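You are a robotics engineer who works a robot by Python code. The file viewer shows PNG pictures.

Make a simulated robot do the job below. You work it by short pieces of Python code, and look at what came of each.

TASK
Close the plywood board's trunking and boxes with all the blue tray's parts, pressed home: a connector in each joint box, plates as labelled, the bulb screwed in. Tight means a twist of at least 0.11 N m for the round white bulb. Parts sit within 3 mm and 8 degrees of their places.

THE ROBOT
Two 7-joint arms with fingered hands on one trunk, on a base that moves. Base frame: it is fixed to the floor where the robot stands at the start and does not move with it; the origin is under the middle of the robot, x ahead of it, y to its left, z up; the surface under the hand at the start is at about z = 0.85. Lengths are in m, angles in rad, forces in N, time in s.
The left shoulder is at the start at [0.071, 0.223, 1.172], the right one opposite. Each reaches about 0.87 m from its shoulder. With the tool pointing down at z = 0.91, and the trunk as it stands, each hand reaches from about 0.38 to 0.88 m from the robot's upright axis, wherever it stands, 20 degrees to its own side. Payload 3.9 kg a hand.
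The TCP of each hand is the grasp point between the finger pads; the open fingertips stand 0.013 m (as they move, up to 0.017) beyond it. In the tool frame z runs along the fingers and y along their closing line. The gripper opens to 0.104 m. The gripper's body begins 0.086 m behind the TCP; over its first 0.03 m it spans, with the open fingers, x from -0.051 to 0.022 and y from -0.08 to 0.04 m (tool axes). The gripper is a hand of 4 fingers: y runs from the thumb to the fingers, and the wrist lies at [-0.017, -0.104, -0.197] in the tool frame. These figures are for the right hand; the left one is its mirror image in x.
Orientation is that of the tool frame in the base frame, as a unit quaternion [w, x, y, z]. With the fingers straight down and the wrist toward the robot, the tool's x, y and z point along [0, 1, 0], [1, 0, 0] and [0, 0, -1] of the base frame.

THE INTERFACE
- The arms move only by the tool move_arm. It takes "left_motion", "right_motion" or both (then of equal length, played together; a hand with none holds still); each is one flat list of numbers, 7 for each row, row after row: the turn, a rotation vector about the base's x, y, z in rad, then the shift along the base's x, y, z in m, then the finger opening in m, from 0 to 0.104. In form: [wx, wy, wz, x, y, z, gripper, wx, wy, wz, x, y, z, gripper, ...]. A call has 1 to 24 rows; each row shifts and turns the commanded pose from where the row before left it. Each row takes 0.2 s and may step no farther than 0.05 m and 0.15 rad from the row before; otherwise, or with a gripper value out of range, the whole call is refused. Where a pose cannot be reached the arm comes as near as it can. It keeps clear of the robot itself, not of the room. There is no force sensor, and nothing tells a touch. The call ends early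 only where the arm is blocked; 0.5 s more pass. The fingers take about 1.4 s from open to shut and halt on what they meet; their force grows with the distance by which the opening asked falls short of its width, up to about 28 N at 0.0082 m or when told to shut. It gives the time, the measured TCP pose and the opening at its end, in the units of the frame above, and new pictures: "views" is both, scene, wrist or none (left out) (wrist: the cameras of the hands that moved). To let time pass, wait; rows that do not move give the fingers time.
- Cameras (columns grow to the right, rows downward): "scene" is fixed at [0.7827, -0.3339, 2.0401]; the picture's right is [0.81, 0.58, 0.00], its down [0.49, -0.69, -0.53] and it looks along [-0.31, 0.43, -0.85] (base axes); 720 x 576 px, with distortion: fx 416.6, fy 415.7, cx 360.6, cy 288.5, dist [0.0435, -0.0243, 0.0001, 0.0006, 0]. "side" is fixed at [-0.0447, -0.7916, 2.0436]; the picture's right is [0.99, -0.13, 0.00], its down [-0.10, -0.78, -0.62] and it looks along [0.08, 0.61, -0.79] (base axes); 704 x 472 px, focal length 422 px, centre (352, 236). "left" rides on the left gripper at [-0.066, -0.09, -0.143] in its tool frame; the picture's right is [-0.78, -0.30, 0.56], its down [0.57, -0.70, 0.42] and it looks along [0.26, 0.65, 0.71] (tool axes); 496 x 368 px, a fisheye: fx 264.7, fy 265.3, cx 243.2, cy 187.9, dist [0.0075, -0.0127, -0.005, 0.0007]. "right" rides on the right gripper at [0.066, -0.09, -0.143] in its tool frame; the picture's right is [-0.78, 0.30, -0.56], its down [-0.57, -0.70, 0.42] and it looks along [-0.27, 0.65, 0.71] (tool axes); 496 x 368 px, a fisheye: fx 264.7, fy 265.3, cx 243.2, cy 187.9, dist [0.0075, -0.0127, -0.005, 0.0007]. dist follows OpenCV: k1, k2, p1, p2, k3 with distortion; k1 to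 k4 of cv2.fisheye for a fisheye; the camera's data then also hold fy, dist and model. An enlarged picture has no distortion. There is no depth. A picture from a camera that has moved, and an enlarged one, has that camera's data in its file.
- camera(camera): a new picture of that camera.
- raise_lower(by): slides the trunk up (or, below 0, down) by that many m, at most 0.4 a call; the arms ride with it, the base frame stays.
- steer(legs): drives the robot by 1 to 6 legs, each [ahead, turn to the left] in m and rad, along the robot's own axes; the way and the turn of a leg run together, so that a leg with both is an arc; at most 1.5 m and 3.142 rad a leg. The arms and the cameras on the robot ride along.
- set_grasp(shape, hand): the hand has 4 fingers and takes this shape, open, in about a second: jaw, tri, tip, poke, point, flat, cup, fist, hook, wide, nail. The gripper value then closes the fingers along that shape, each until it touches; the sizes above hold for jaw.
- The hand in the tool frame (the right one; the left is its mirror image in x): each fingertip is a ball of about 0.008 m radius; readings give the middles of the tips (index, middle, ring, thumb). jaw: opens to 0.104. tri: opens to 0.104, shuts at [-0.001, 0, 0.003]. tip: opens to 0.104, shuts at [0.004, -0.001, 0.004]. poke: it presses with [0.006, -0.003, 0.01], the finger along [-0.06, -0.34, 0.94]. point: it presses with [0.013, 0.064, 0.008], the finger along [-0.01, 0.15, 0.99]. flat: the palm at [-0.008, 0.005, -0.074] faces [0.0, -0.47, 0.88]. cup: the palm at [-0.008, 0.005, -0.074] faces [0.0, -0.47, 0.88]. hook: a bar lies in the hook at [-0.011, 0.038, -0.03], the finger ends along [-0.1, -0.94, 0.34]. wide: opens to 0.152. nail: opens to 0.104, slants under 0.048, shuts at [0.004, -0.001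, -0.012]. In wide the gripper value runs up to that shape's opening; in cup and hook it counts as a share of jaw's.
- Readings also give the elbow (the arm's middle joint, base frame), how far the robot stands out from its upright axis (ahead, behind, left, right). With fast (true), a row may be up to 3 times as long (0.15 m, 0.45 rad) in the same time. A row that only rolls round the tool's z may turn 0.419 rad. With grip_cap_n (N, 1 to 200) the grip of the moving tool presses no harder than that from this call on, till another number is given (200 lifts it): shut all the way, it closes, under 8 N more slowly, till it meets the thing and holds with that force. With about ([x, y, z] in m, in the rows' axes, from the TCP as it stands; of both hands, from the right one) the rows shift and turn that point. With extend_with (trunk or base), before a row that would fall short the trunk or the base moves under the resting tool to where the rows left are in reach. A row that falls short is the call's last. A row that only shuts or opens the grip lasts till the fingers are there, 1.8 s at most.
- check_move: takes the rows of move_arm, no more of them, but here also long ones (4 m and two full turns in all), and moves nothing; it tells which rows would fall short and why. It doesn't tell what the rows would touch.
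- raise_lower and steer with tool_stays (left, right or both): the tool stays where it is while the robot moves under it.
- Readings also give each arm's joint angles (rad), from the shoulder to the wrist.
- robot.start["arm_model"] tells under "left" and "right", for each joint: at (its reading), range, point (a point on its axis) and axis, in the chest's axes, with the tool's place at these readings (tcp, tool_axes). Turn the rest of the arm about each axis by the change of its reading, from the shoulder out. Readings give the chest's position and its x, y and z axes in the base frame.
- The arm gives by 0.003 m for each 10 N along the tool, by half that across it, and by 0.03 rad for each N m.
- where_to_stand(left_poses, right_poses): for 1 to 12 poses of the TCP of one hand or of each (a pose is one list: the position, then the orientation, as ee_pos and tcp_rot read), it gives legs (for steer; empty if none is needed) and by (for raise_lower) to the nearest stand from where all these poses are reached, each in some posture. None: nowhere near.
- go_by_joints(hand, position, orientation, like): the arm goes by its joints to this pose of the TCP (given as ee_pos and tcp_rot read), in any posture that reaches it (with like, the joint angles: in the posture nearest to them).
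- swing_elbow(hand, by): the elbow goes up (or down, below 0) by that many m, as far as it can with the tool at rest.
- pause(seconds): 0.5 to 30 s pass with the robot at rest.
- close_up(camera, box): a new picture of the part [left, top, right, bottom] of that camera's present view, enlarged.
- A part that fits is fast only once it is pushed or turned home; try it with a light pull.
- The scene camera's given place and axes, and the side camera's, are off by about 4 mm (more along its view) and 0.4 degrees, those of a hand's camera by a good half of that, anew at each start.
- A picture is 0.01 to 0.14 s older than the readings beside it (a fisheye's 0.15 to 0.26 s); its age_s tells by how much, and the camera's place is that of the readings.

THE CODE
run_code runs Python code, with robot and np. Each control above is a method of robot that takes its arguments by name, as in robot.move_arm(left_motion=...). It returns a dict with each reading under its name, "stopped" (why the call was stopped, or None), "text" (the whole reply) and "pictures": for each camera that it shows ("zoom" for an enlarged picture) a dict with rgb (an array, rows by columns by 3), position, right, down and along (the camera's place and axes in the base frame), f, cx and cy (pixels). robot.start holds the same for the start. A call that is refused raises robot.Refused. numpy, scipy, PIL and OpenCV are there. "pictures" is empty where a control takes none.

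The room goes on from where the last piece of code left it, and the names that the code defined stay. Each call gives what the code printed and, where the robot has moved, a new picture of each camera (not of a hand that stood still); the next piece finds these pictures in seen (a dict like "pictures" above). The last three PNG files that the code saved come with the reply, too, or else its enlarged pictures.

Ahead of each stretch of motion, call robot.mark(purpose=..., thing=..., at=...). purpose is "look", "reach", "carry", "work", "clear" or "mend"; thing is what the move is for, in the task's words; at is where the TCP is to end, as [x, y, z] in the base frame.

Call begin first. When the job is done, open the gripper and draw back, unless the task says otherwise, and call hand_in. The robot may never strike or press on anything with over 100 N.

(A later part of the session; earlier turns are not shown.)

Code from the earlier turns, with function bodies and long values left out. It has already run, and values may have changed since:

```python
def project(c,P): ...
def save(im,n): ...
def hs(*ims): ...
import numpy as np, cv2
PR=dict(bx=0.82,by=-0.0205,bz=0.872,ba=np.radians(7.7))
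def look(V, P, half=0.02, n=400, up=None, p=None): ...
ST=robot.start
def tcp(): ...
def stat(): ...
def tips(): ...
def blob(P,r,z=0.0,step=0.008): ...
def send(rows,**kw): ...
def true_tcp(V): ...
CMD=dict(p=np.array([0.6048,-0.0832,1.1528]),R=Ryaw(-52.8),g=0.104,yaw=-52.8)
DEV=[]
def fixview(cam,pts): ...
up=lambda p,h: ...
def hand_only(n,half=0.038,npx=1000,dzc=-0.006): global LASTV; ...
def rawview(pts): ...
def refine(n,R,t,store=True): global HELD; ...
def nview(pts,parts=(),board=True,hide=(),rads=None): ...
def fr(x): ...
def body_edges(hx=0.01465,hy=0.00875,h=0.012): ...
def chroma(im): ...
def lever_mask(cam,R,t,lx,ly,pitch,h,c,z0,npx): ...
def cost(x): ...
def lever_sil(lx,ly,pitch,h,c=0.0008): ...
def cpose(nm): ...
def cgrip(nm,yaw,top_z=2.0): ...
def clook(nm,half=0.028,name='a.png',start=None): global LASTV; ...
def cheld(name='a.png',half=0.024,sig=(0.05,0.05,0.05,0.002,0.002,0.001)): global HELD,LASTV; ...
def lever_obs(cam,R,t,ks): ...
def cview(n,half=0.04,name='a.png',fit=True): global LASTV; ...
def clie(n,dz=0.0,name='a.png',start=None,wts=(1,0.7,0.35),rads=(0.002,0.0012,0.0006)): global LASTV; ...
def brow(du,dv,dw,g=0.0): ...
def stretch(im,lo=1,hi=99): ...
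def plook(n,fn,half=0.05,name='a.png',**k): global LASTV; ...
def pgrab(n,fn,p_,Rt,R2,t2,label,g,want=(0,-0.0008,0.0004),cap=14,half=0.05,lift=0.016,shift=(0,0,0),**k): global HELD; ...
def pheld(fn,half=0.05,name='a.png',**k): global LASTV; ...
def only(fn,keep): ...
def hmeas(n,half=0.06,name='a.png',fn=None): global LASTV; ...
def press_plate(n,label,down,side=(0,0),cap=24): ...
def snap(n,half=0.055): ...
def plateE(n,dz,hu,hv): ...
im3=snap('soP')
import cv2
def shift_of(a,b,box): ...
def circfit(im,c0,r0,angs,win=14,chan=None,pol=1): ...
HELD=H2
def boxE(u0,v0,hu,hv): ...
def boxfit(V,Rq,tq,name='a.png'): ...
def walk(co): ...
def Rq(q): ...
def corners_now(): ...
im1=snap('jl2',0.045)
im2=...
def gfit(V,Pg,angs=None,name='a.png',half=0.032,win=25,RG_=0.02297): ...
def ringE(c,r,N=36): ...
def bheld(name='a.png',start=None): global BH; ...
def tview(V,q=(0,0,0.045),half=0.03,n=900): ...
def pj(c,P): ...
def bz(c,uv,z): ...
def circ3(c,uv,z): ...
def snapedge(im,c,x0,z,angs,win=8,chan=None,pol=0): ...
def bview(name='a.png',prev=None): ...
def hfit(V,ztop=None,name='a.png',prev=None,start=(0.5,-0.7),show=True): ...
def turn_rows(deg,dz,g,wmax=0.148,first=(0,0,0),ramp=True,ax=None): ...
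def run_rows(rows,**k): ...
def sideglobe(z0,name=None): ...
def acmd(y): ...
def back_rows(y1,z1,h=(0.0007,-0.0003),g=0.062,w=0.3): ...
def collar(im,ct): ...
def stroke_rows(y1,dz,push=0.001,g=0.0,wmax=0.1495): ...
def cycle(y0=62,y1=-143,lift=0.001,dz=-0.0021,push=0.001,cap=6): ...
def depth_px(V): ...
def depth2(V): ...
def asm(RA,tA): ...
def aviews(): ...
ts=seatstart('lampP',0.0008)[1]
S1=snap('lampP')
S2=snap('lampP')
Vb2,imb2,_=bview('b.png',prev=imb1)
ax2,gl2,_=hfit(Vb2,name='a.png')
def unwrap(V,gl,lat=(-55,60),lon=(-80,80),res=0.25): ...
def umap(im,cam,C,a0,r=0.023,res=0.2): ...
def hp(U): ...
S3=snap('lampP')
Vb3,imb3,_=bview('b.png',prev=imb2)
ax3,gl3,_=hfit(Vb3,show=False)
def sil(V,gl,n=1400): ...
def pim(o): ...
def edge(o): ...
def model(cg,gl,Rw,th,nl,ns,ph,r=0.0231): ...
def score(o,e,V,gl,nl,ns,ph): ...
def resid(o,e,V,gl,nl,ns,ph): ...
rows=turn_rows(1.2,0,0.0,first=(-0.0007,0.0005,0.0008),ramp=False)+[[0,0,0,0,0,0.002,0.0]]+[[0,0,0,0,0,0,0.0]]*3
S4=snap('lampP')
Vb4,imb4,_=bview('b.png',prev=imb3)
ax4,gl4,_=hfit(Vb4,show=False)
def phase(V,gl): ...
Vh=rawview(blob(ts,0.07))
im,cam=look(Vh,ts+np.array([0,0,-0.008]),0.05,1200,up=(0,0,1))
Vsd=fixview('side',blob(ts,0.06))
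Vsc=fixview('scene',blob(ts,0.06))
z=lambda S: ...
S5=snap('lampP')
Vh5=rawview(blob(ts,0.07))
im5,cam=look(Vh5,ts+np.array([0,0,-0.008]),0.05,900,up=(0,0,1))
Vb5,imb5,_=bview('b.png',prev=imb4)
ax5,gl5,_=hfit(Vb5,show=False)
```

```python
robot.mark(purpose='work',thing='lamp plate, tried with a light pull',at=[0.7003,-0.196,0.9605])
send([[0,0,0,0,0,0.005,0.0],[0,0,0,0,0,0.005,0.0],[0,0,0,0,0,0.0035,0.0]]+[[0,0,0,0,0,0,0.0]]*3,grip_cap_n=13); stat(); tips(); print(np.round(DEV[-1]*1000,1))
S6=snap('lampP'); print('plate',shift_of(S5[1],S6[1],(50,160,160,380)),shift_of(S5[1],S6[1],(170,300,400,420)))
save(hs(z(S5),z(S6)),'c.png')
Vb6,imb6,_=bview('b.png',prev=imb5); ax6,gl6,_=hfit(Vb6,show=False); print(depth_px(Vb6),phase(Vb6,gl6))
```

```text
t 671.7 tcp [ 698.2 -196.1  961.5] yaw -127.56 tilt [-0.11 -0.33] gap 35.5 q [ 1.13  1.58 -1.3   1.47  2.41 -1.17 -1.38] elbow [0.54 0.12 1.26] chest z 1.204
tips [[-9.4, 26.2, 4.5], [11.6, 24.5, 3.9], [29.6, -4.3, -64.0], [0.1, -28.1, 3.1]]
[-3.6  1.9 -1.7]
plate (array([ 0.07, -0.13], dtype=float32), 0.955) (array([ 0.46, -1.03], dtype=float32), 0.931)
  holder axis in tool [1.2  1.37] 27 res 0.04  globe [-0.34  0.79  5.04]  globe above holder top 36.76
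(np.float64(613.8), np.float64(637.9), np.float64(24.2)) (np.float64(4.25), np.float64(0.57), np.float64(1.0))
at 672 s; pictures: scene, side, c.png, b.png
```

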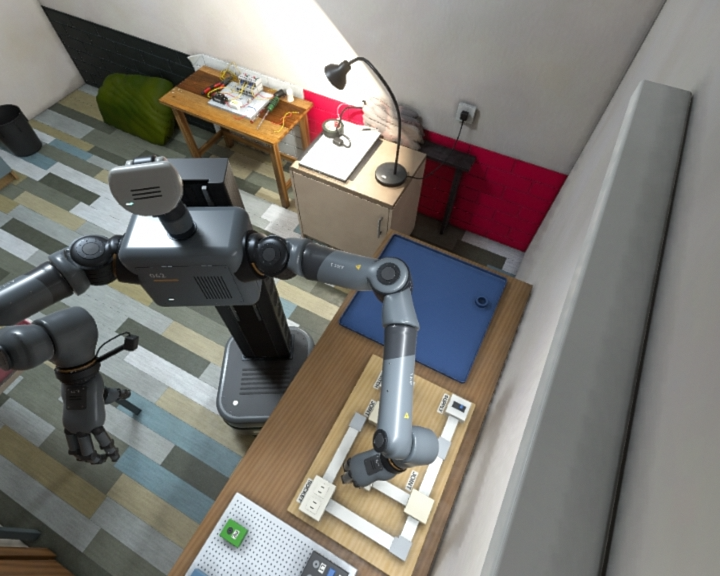

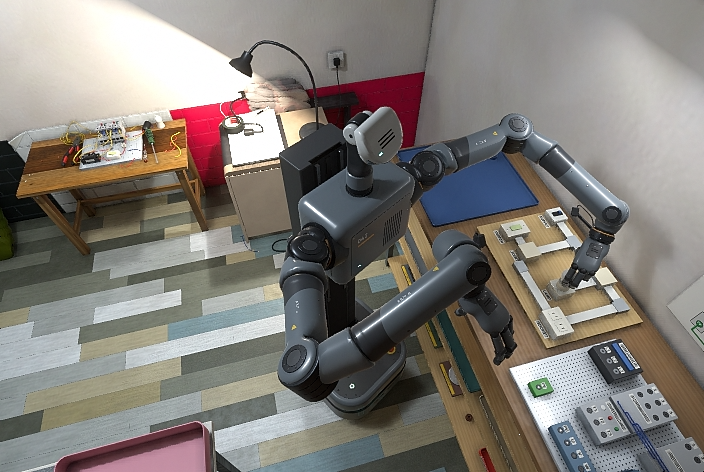

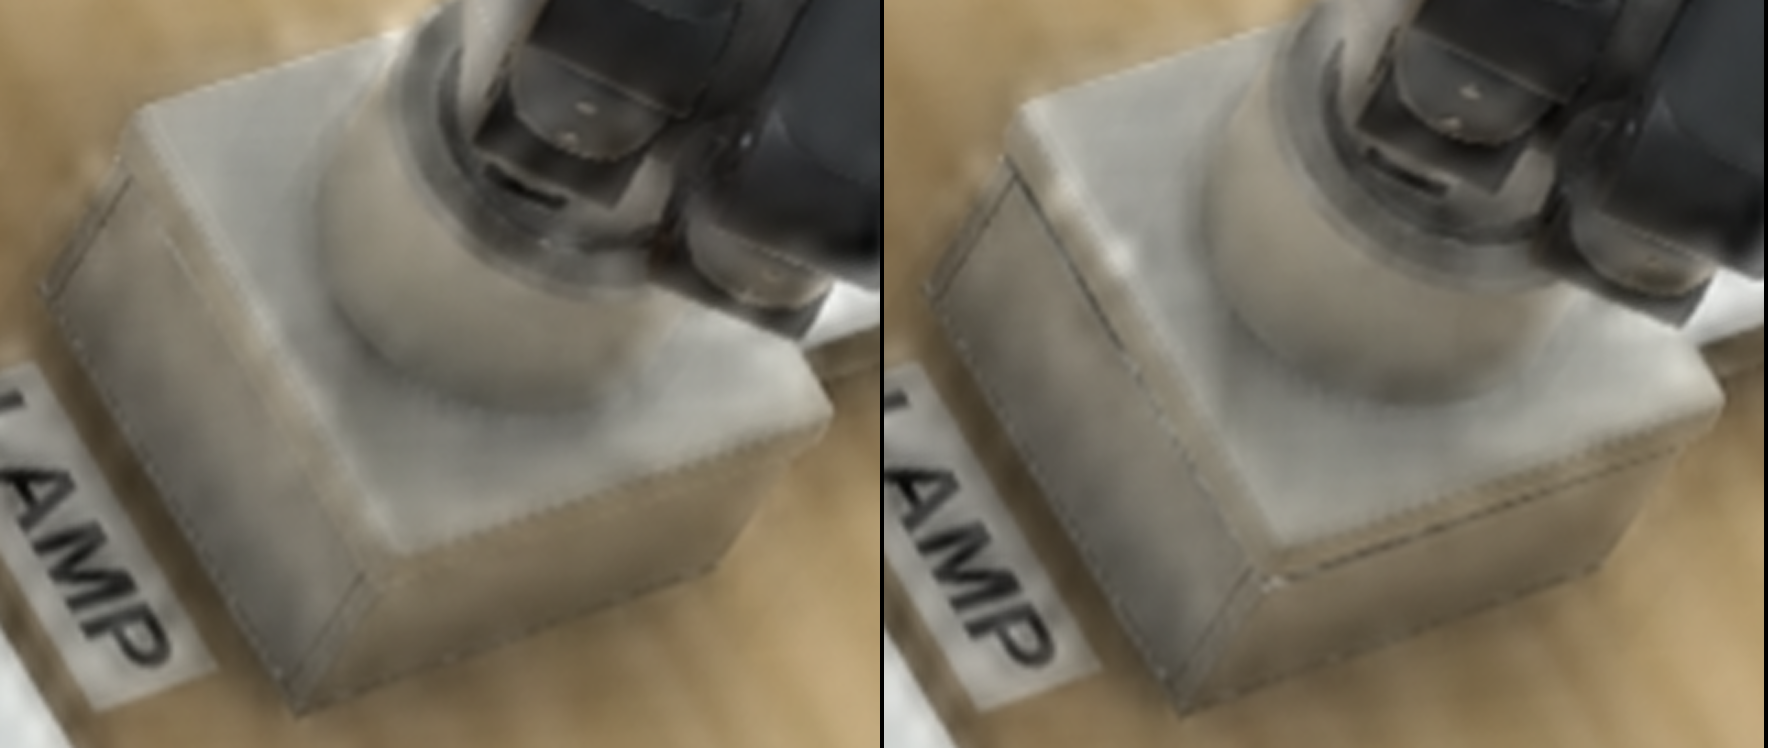

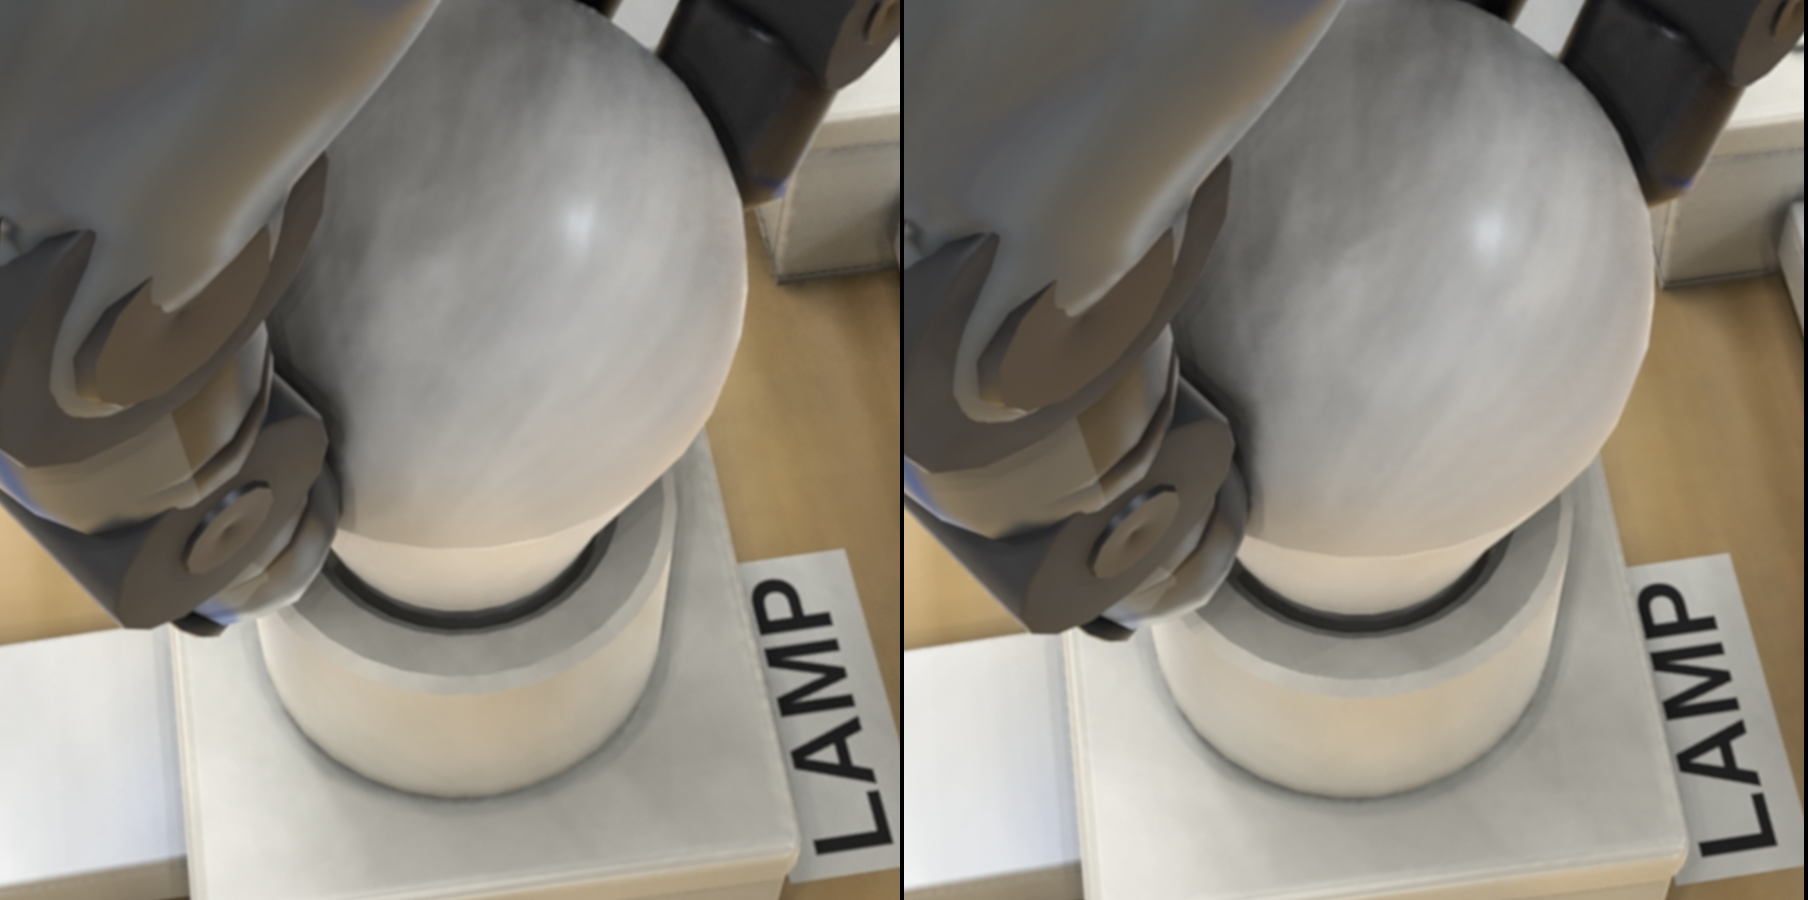

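```python
print(type(ST), len(ST) if hasattr(ST,'__len__') else '', len(DEV))
if isinstance(ST,dict): print(list(ST.keys()))
for i,d in enumerate(DEV):
    if i>len(DEV)-150: print(i,np.round(np.array(d)*1000,1),end=' | ')
print()
import types
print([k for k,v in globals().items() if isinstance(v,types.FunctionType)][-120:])
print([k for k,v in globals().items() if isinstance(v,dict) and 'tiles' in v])
```

```text
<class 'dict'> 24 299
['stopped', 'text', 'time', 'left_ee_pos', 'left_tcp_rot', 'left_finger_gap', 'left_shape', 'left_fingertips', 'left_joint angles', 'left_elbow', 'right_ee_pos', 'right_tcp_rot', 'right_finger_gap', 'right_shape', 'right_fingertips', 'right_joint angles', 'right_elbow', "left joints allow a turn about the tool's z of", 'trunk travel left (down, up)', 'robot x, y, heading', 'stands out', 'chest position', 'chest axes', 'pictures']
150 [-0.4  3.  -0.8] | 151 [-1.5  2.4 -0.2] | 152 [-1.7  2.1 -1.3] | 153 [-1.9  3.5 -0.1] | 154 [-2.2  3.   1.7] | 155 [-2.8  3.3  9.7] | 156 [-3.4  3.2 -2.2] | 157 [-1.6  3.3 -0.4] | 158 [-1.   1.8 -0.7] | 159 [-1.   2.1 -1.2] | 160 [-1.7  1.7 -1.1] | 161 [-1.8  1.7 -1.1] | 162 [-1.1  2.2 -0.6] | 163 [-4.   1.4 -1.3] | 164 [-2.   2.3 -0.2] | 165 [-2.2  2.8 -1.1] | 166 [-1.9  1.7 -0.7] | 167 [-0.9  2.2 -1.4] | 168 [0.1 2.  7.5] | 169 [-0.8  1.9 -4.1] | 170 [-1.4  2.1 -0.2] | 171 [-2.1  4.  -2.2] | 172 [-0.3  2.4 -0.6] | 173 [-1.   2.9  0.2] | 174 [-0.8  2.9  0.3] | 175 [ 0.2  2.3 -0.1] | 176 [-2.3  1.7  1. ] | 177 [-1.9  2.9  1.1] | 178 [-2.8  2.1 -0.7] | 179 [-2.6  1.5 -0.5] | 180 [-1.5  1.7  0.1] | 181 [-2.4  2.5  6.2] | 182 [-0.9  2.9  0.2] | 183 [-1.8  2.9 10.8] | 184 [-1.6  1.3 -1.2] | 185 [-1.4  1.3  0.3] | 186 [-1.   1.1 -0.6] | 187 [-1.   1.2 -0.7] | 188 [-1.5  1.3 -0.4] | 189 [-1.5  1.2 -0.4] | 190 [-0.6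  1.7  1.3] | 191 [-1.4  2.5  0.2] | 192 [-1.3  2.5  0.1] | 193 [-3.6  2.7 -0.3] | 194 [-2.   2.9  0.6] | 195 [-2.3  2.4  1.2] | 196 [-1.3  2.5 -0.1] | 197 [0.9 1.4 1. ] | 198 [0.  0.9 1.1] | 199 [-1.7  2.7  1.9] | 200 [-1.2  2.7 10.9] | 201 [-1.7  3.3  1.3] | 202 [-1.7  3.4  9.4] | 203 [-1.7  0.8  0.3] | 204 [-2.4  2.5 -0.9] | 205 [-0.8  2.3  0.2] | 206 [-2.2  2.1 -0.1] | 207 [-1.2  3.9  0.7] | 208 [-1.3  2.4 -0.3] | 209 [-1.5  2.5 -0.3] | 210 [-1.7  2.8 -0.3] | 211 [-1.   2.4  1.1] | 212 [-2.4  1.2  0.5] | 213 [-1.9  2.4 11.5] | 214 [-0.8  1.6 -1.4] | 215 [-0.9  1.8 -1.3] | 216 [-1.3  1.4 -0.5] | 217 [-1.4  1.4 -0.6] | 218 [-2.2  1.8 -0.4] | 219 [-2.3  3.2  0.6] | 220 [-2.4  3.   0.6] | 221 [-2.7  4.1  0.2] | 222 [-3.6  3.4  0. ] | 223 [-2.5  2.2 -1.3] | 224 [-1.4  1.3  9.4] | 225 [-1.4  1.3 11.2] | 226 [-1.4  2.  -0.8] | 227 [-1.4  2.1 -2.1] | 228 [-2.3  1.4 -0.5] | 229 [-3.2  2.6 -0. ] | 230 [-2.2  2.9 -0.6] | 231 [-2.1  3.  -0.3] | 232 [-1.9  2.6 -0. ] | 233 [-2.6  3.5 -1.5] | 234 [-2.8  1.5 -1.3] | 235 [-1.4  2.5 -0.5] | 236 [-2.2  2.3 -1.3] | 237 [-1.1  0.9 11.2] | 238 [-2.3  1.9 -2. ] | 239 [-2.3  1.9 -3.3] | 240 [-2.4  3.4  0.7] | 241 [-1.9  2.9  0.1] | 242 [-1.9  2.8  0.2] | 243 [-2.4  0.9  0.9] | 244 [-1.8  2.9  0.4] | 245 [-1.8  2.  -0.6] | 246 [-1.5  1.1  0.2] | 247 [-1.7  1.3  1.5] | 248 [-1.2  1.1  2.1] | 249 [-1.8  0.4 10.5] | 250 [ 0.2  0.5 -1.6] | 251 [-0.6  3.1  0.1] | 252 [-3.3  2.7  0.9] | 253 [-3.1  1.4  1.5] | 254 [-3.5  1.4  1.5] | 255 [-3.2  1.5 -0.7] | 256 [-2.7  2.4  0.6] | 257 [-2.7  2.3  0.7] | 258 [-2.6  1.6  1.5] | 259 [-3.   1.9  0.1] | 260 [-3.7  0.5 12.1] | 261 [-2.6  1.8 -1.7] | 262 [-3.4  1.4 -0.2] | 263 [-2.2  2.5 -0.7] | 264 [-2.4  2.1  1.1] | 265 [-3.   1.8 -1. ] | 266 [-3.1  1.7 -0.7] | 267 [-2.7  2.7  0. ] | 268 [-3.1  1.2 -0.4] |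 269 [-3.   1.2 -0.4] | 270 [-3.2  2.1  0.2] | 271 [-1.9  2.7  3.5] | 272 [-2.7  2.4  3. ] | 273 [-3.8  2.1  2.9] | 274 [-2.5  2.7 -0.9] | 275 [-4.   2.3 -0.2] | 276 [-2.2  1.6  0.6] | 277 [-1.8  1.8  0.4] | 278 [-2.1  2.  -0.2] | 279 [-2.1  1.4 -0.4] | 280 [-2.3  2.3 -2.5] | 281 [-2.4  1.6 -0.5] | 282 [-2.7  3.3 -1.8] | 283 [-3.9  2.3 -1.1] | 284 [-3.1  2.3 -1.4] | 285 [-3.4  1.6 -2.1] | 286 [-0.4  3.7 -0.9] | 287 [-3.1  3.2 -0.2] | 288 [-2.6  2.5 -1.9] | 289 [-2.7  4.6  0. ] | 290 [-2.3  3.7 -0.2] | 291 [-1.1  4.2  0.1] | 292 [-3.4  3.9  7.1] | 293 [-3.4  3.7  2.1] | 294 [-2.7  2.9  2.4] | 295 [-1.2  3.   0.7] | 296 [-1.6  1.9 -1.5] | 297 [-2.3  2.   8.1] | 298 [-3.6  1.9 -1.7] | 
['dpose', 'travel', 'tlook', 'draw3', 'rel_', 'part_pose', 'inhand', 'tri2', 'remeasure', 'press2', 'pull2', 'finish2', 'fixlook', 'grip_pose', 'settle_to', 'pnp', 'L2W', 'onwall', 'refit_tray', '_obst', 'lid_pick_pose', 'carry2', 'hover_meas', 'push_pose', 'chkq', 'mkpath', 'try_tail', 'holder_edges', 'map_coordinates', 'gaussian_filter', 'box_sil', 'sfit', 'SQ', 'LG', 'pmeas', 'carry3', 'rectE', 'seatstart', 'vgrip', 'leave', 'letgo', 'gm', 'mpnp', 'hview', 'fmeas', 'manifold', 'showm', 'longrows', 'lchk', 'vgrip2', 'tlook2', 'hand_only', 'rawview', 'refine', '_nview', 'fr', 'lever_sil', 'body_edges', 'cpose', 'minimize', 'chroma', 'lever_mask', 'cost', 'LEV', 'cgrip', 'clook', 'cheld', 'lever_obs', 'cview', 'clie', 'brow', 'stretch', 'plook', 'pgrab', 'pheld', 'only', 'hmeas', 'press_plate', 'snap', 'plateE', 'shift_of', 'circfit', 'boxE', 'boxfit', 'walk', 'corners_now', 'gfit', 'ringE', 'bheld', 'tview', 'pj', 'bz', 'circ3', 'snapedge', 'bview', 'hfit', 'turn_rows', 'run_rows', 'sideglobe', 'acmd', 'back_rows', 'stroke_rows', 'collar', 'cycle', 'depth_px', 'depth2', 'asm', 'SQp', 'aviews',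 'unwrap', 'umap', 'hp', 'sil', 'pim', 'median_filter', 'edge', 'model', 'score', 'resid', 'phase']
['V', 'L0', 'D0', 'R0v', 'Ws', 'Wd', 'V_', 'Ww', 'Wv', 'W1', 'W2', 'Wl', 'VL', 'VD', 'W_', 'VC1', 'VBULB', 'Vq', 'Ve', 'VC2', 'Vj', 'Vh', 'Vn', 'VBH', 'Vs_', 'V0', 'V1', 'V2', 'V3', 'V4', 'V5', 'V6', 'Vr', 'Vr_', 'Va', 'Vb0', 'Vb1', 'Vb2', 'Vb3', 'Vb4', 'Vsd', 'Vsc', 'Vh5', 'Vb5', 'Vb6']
at 672 s; pictures: none, as the robot has not moved
```

```python
save(np.vstack([hs(im1[0],im2[0],im3[0]),hs(im1[1],im2[1],im3[1])]),'a.png')
print(HELD if 'HELD' in globals() else None)
print({k:(np.round(v,4) if isinstance(v,(float,np.floating)) else None) for k,v in PR.items() if 'lamp' in str(k).lower()})
```

```text
(array([[ 1.    , -0.0057,  0.0081],
       [-0.0057, -1.    , -0.0014],
       [ 0.0082,  0.0014, -1.    ]]), array([ 0.0001, -0.0021, -0.0002]))
{'lampP.x': np.float64(0.4437), 'lampP.y': np.float64(0.3494), 'lampP.a': np.float64(1.7595)}
at 672 s; pictures: a.png
```

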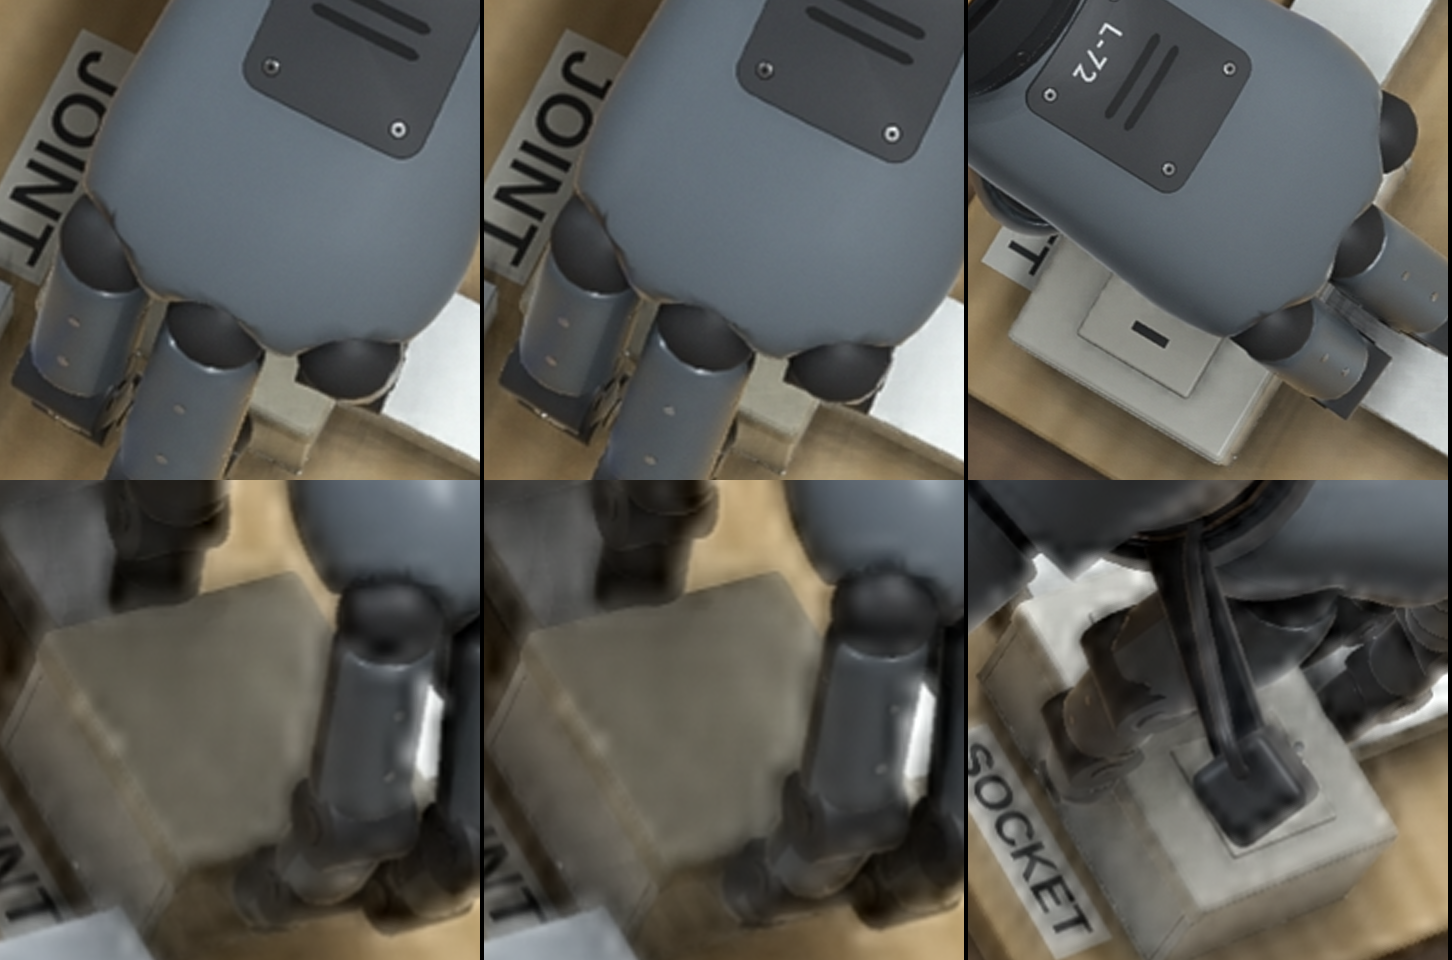

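```python
def vinfo(V):
    p,R=true_tcp(V); return np.round(p*1000,1), round(float(np.degrees(np.arctan2(R[1,1],R[0,1]))),1), V['cam'], len(V['tiles'])
ims=[]
for k in ['VBH','V0','V1','V2','V3','V4','V5','V6','Va','Vr','Vr_','Vn','Vs_','Vq','Ve','Vj']:
    V=globals()[k]
    try:
        print(k,vinfo(V),list(V.keys()))
    except Exception as e: print(k,'ERR',e,V.get('cam'))
for k in ['V0','V1','V2','V3','V4','V5','V6','Va']:
    V=globals()[k]; im,_=tview(V,(0,0,0.045),0.058,470); im=np.ascontiguousarray(im); cv2.putText(im,k,(8,30),0,1,(255,0,0),2); ims.append(im)
save(np.vstack([hs(*ims[:4]),hs(*ims[4:])]),'a.png')
```

```text
VBH (array([678.4, 532.4, 887.6]), -21.4, 'left', 12) ['name', 'cam', 'tiles', 'parts', 'board', 'hide', 'cmd', 'st', 'rep']
V0 (array([651.8, -48.5, 905.4]), -82.8, 'left', 24) ['name', 'cam', 'tiles', 'parts', 'board', 'hide', 'cmd', 'st', 'rep', 'obs']
V1 (array([ 702.2, -196. ,  969.3]), 75.0, 'left', 12) ['name', 'cam', 'tiles', 'parts', 'board', 'hide', 'cmd', 'st', 'rep']
V2 (array([ 702.2, -196. ,  964.3]), 75.0, 'left', 11) ['name', 'cam', 'tiles', 'parts', 'board', 'hide', 'cmd', 'st', 'rep']
V3 (array([ 701.4, -197. ,  964.5]), -25.0, 'left', 12) ['name', 'cam', 'tiles', 'parts', 'board', 'hide', 'cmd', 'st', 'rep']
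V4 (array([ 701.5, -195.8,  963.3]), -150.0, 'left', 9) ['name', 'cam', 'tiles', 'parts', 'board', 'hide', 'cmd', 'st', 'rep']
V5 (array([ 702.2, -196.2,  966.3]), 70.0, 'left', 9) ['name', 'cam', 'tiles', 'parts', 'board', 'hide', 'cmd', 'st', 'rep']
V6 (array([ 701.5, -197.1,  963.6]), -150.0, 'left', 9) ['name', 'cam', 'tiles', 'parts', 'board', 'hide', 'cmd', 'st', 'rep']
Va (array([ 700.2, -206.7,  967. ]), -143.0, 'left', 11) ['name', 'cam', 'tiles', 'parts', 'board', 'hide', 'cmd', 'st', 'rep']
Vr ERR 'cmd' right
Vr_ (array([ 698.8, -193.8,  956.8]), -143.0, 'left', 21) ['name', 'cam', 'tiles', 'parts', 'board', 'hide', 'cmd', 'st', 'rep', 'obs']
Vn (array([ 701.4, -197. ,  959.9]), -143.0, 'left', 11) ['name', 'cam', 'tiles', 'parts', 'board', 'hide', 'cmd', 'st', 'rep']
Vs_ ERR 'cmd' side
Vq ERR 'cmd' scene
Ve ERR 'cmd' scene
Vj ERR 'cmd' scene
at 672 s; pictures: a.png
```

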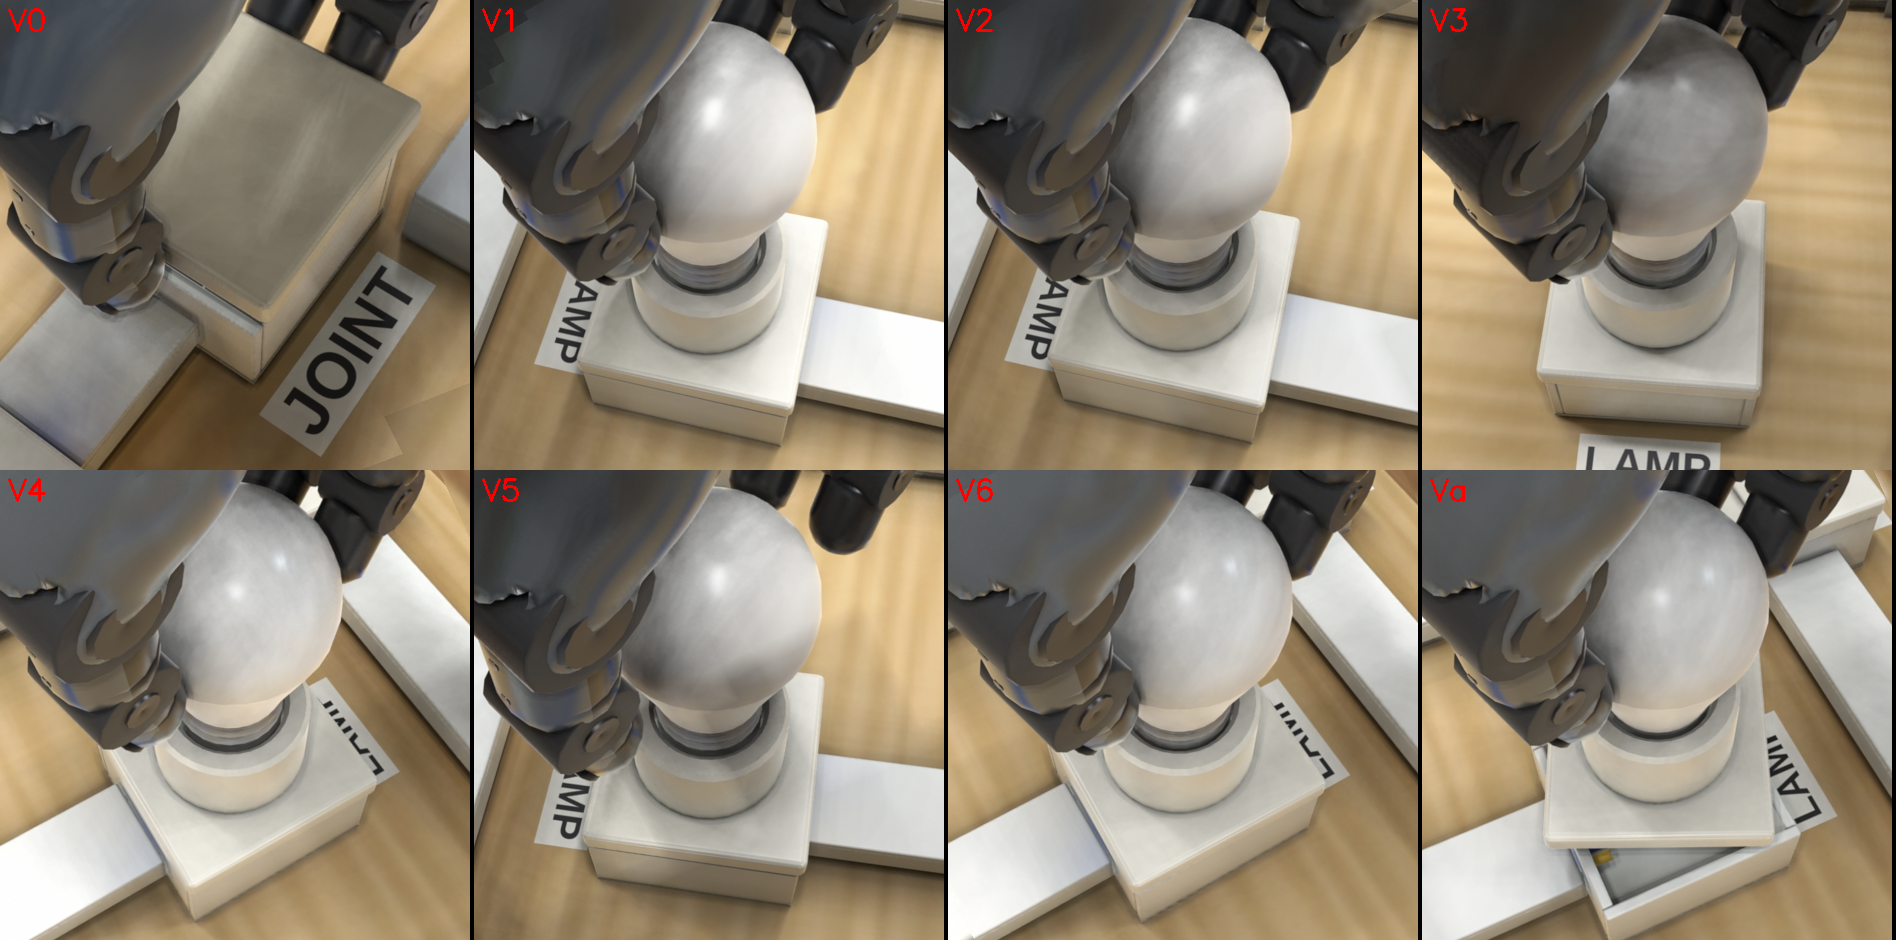

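```python
p_,Rt_=true_tcp(Vb6)
Vw_=rawview(blob(p_+Rt_@np.array([0,0.01,-0.03]),0.085))
im,ct=tview(Vw_,(0,0.008,-0.025),0.075,1300)
o=np.ascontiguousarray((255*(im/255.)**0.7).astype(np.uint8))
# grid in the plane x=-0.018 (side faces of index and thumb)
for y in np.arange(-70,81,10):
    P=np.array([[-0.018,y/1000,z/1000] for z in (-80,20)]); uv=project(ct,P); cv2.line(o,tuple(int(v) for v in uv[0]),tuple(int(v) for v in uv[1]),(0,255,0) if y else (255,0,0),1,cv2.LINE_AA); cv2.putText(o,str(y),tuple(int(v) for v in uv[1]),0,0.5,(255,0,0),1)
for z_ in np.arange(-80,21,10):
    P=np.array([[-0.018,y/1000,z_/1000] for y in (-70,80)]); uv=project(ct,P); cv2.line(o,tuple(int(v) for v in uv[0]),tuple(int(v) for v in uv[1]),(0,255,0) if z_ else (255,0,0),1,cv2.LINE_AA); cv2.putText(o,str(z_),tuple(int(v) for v in uv[1]),0,0.5,(0,0,255),1)
save(o,'a.png')
pr=np.array(ST['right_ee_pos']); print(pr,ST['right_tcp_rot'],ST['right_finger_gap'],ST['right_shape'])
r_=robot.camera(camera='right'); save(cv2.resize(r_['pictures']['right']['rgb'],None,fx=2,fy=2),'b.png')
save(hs(*[look(fixview(c,blob(p_+np.array([0,0,0.04]),0.09)),p_+np.array([0,0,0.04]),0.09,800)[0] for c in ('side','scene')]),'c.png')
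```

```text
[ 0.28   -0.4415  1.2127] [0.001, 0.948, 0.319, 0.0] 0.1037 jaw
at 672 s; pictures: a.png, b.png, c.png
```

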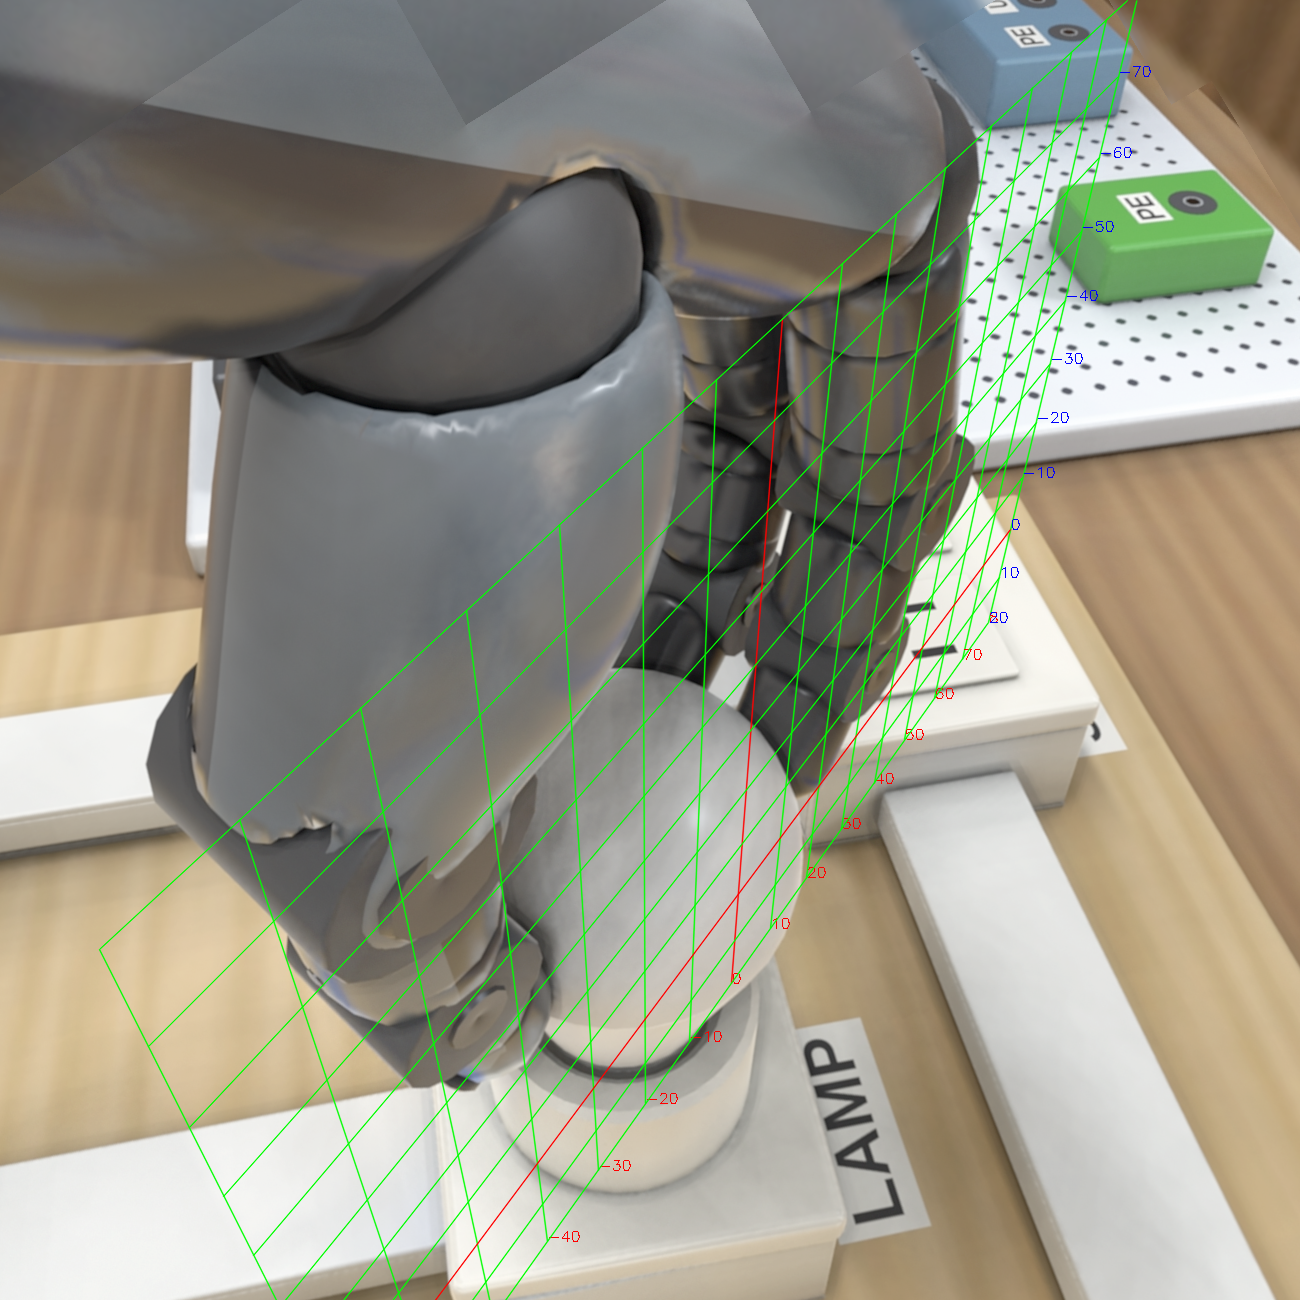

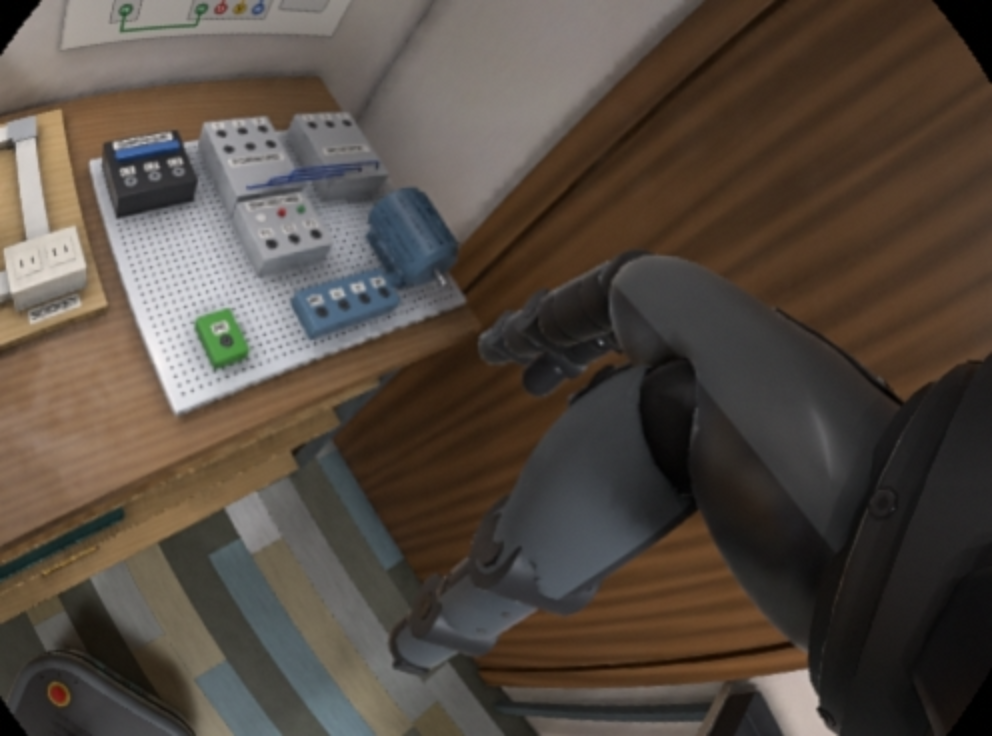

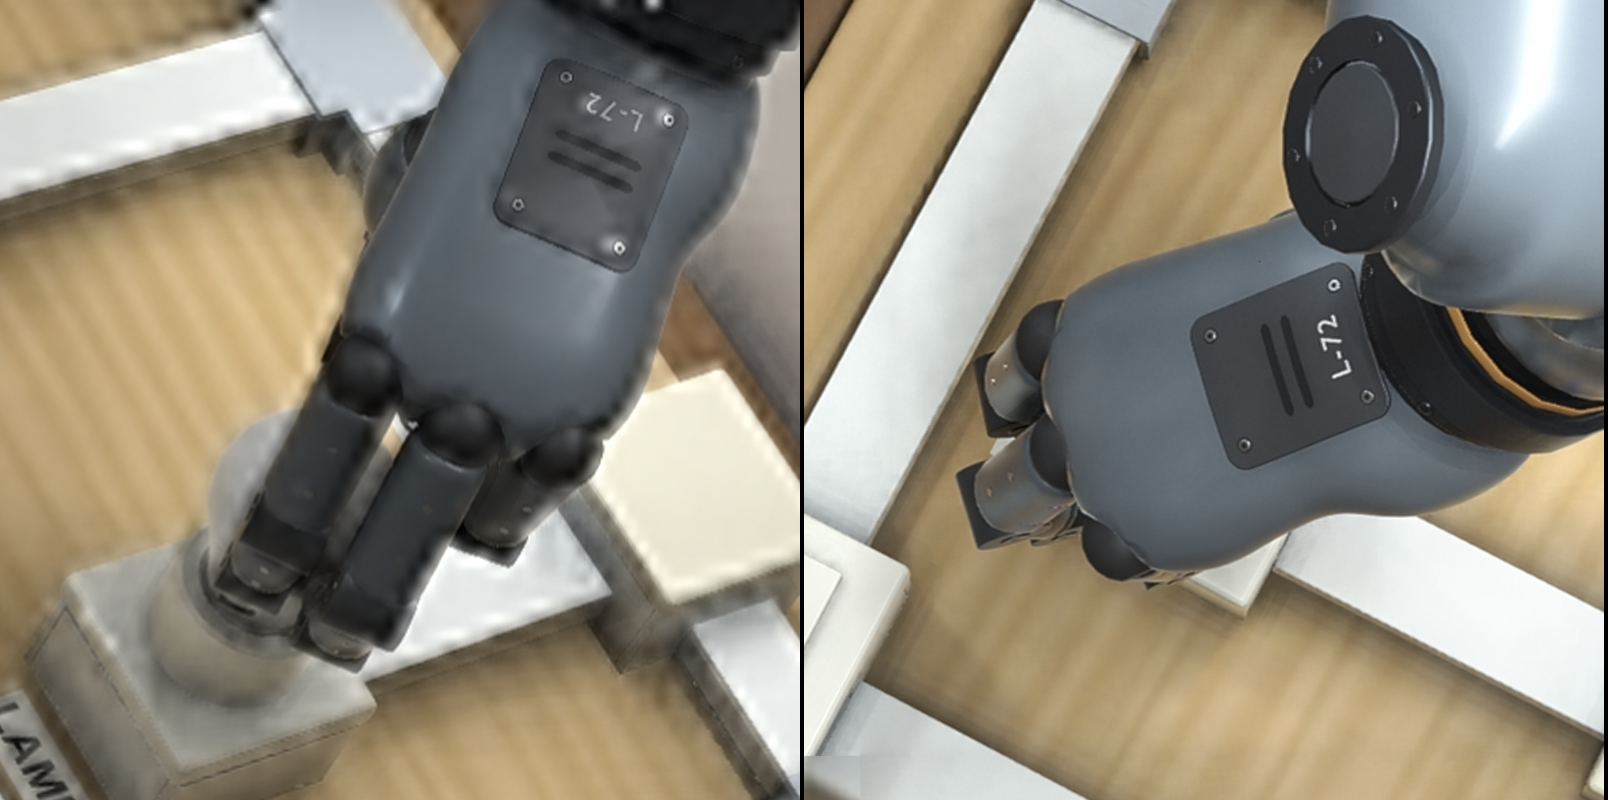

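```python
robot.mark(purpose='mend',thing='lamp plate, gripped by its holder to press it home',at=[0.6995,-0.1955,0.9165])
send([[0,0,0,0,0,-0.003,0.0],[0,0,0,0,0,0,0.0]],grip_cap_n=13)
r=robot.set_grasp(shape='jaw',hand='left'); print(r['stopped'], r['left_finger_gap'], r['left_fingertips']); ST=r; CMD['g']=0.104
rows=[[0,0,0,0,0,-0.005,0.09],[0,0,0,0,0,-0.011,0.076],[0,0,0,0,0,-0.012,0.064],[0,0,0,0,0,-0.010,0.058],[0,0,0,0,0,-0.005,0.056]]+[[0,0,0,0,0,0,0.056]]*3
run_rows(rows); tips()
Vh7=rawview(blob(up(ts,0.03),0.075)); im,ct=tview(Vh7,(0,0,-0.015),0.065,1000); 
Vsd=fixview('side',blob(up(ts,0.03),0.07)); save(hs(im,look(Vsd,up(ts,0.03),0.07,1000)[0]),'a.png')
```

```text
None 0.0943 [[-0.0118, 0.0561, 0.0026], [0.0117, 0.0566, 0.0057], [0.0339, 0.0543, 0.0018], [-0.0003, -0.0569, 0.003]]
t 675.4 tcp [ 699.8 -194.8  917.1] yaw -127.70 tilt [-0.   -0.36] gap 55.9 q [ 1.06  1.52 -1.3   1.42  2.4  -1.11 -1.44] elbow [0.55 0.11 1.24] chest z 1.204
   dev [-2.   3.2 -0.1] cmd yaw -127.74 CMD.yaw -127.74493199312226
tips [[-9.7, 34.9, 4.0], [10.6, 35.0, 3.7], [33.5, 36.1, 0.2], [1.7, -35.9, 3.1]]
at 675 s; pictures: scene, left, side
```

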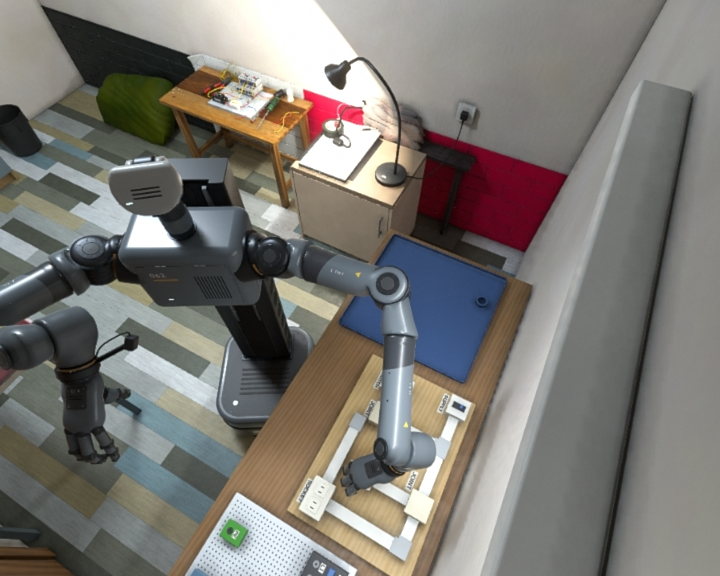

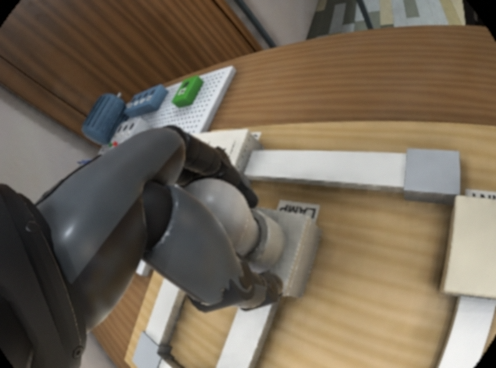

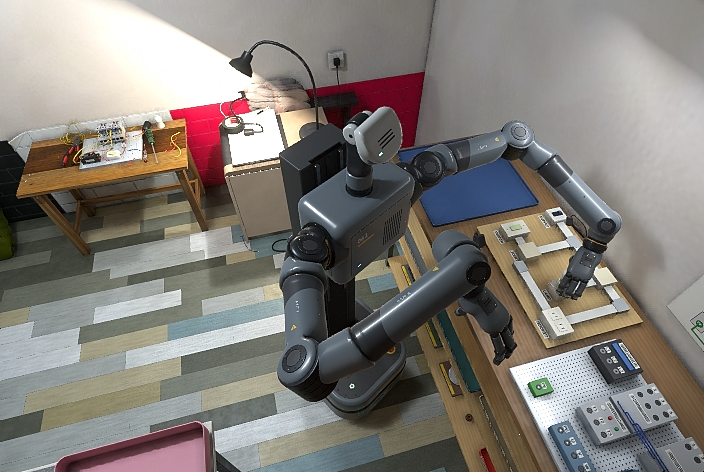

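```python
print(im.shape, 'Vh7' in globals())
imS=look(Vsd,up(ts,0.03),0.07,1000)[0]
o=np.ascontiguousarray(im.copy())
zt=tcp()[2]-0.9197
for r__,z__ in ((0.0205,zt+0.0232),(0.0205,zt+0.002)):
    a=np.radians(np.arange(0,361,6)); P=np.stack([0.0005+r__*np.cos(a),0.0008+r__*np.sin(a),np.full_like(a,z__)],1)
    cv2.polylines(o,[project(ct,P).astype(np.int32)],False,(255,0,0),1,cv2.LINE_AA)
save(o,'d.png'); save(imS,'e.png')
```

```text
(1000, 1000, 3) True
at 675 s; pictures: d.png, e.png
```

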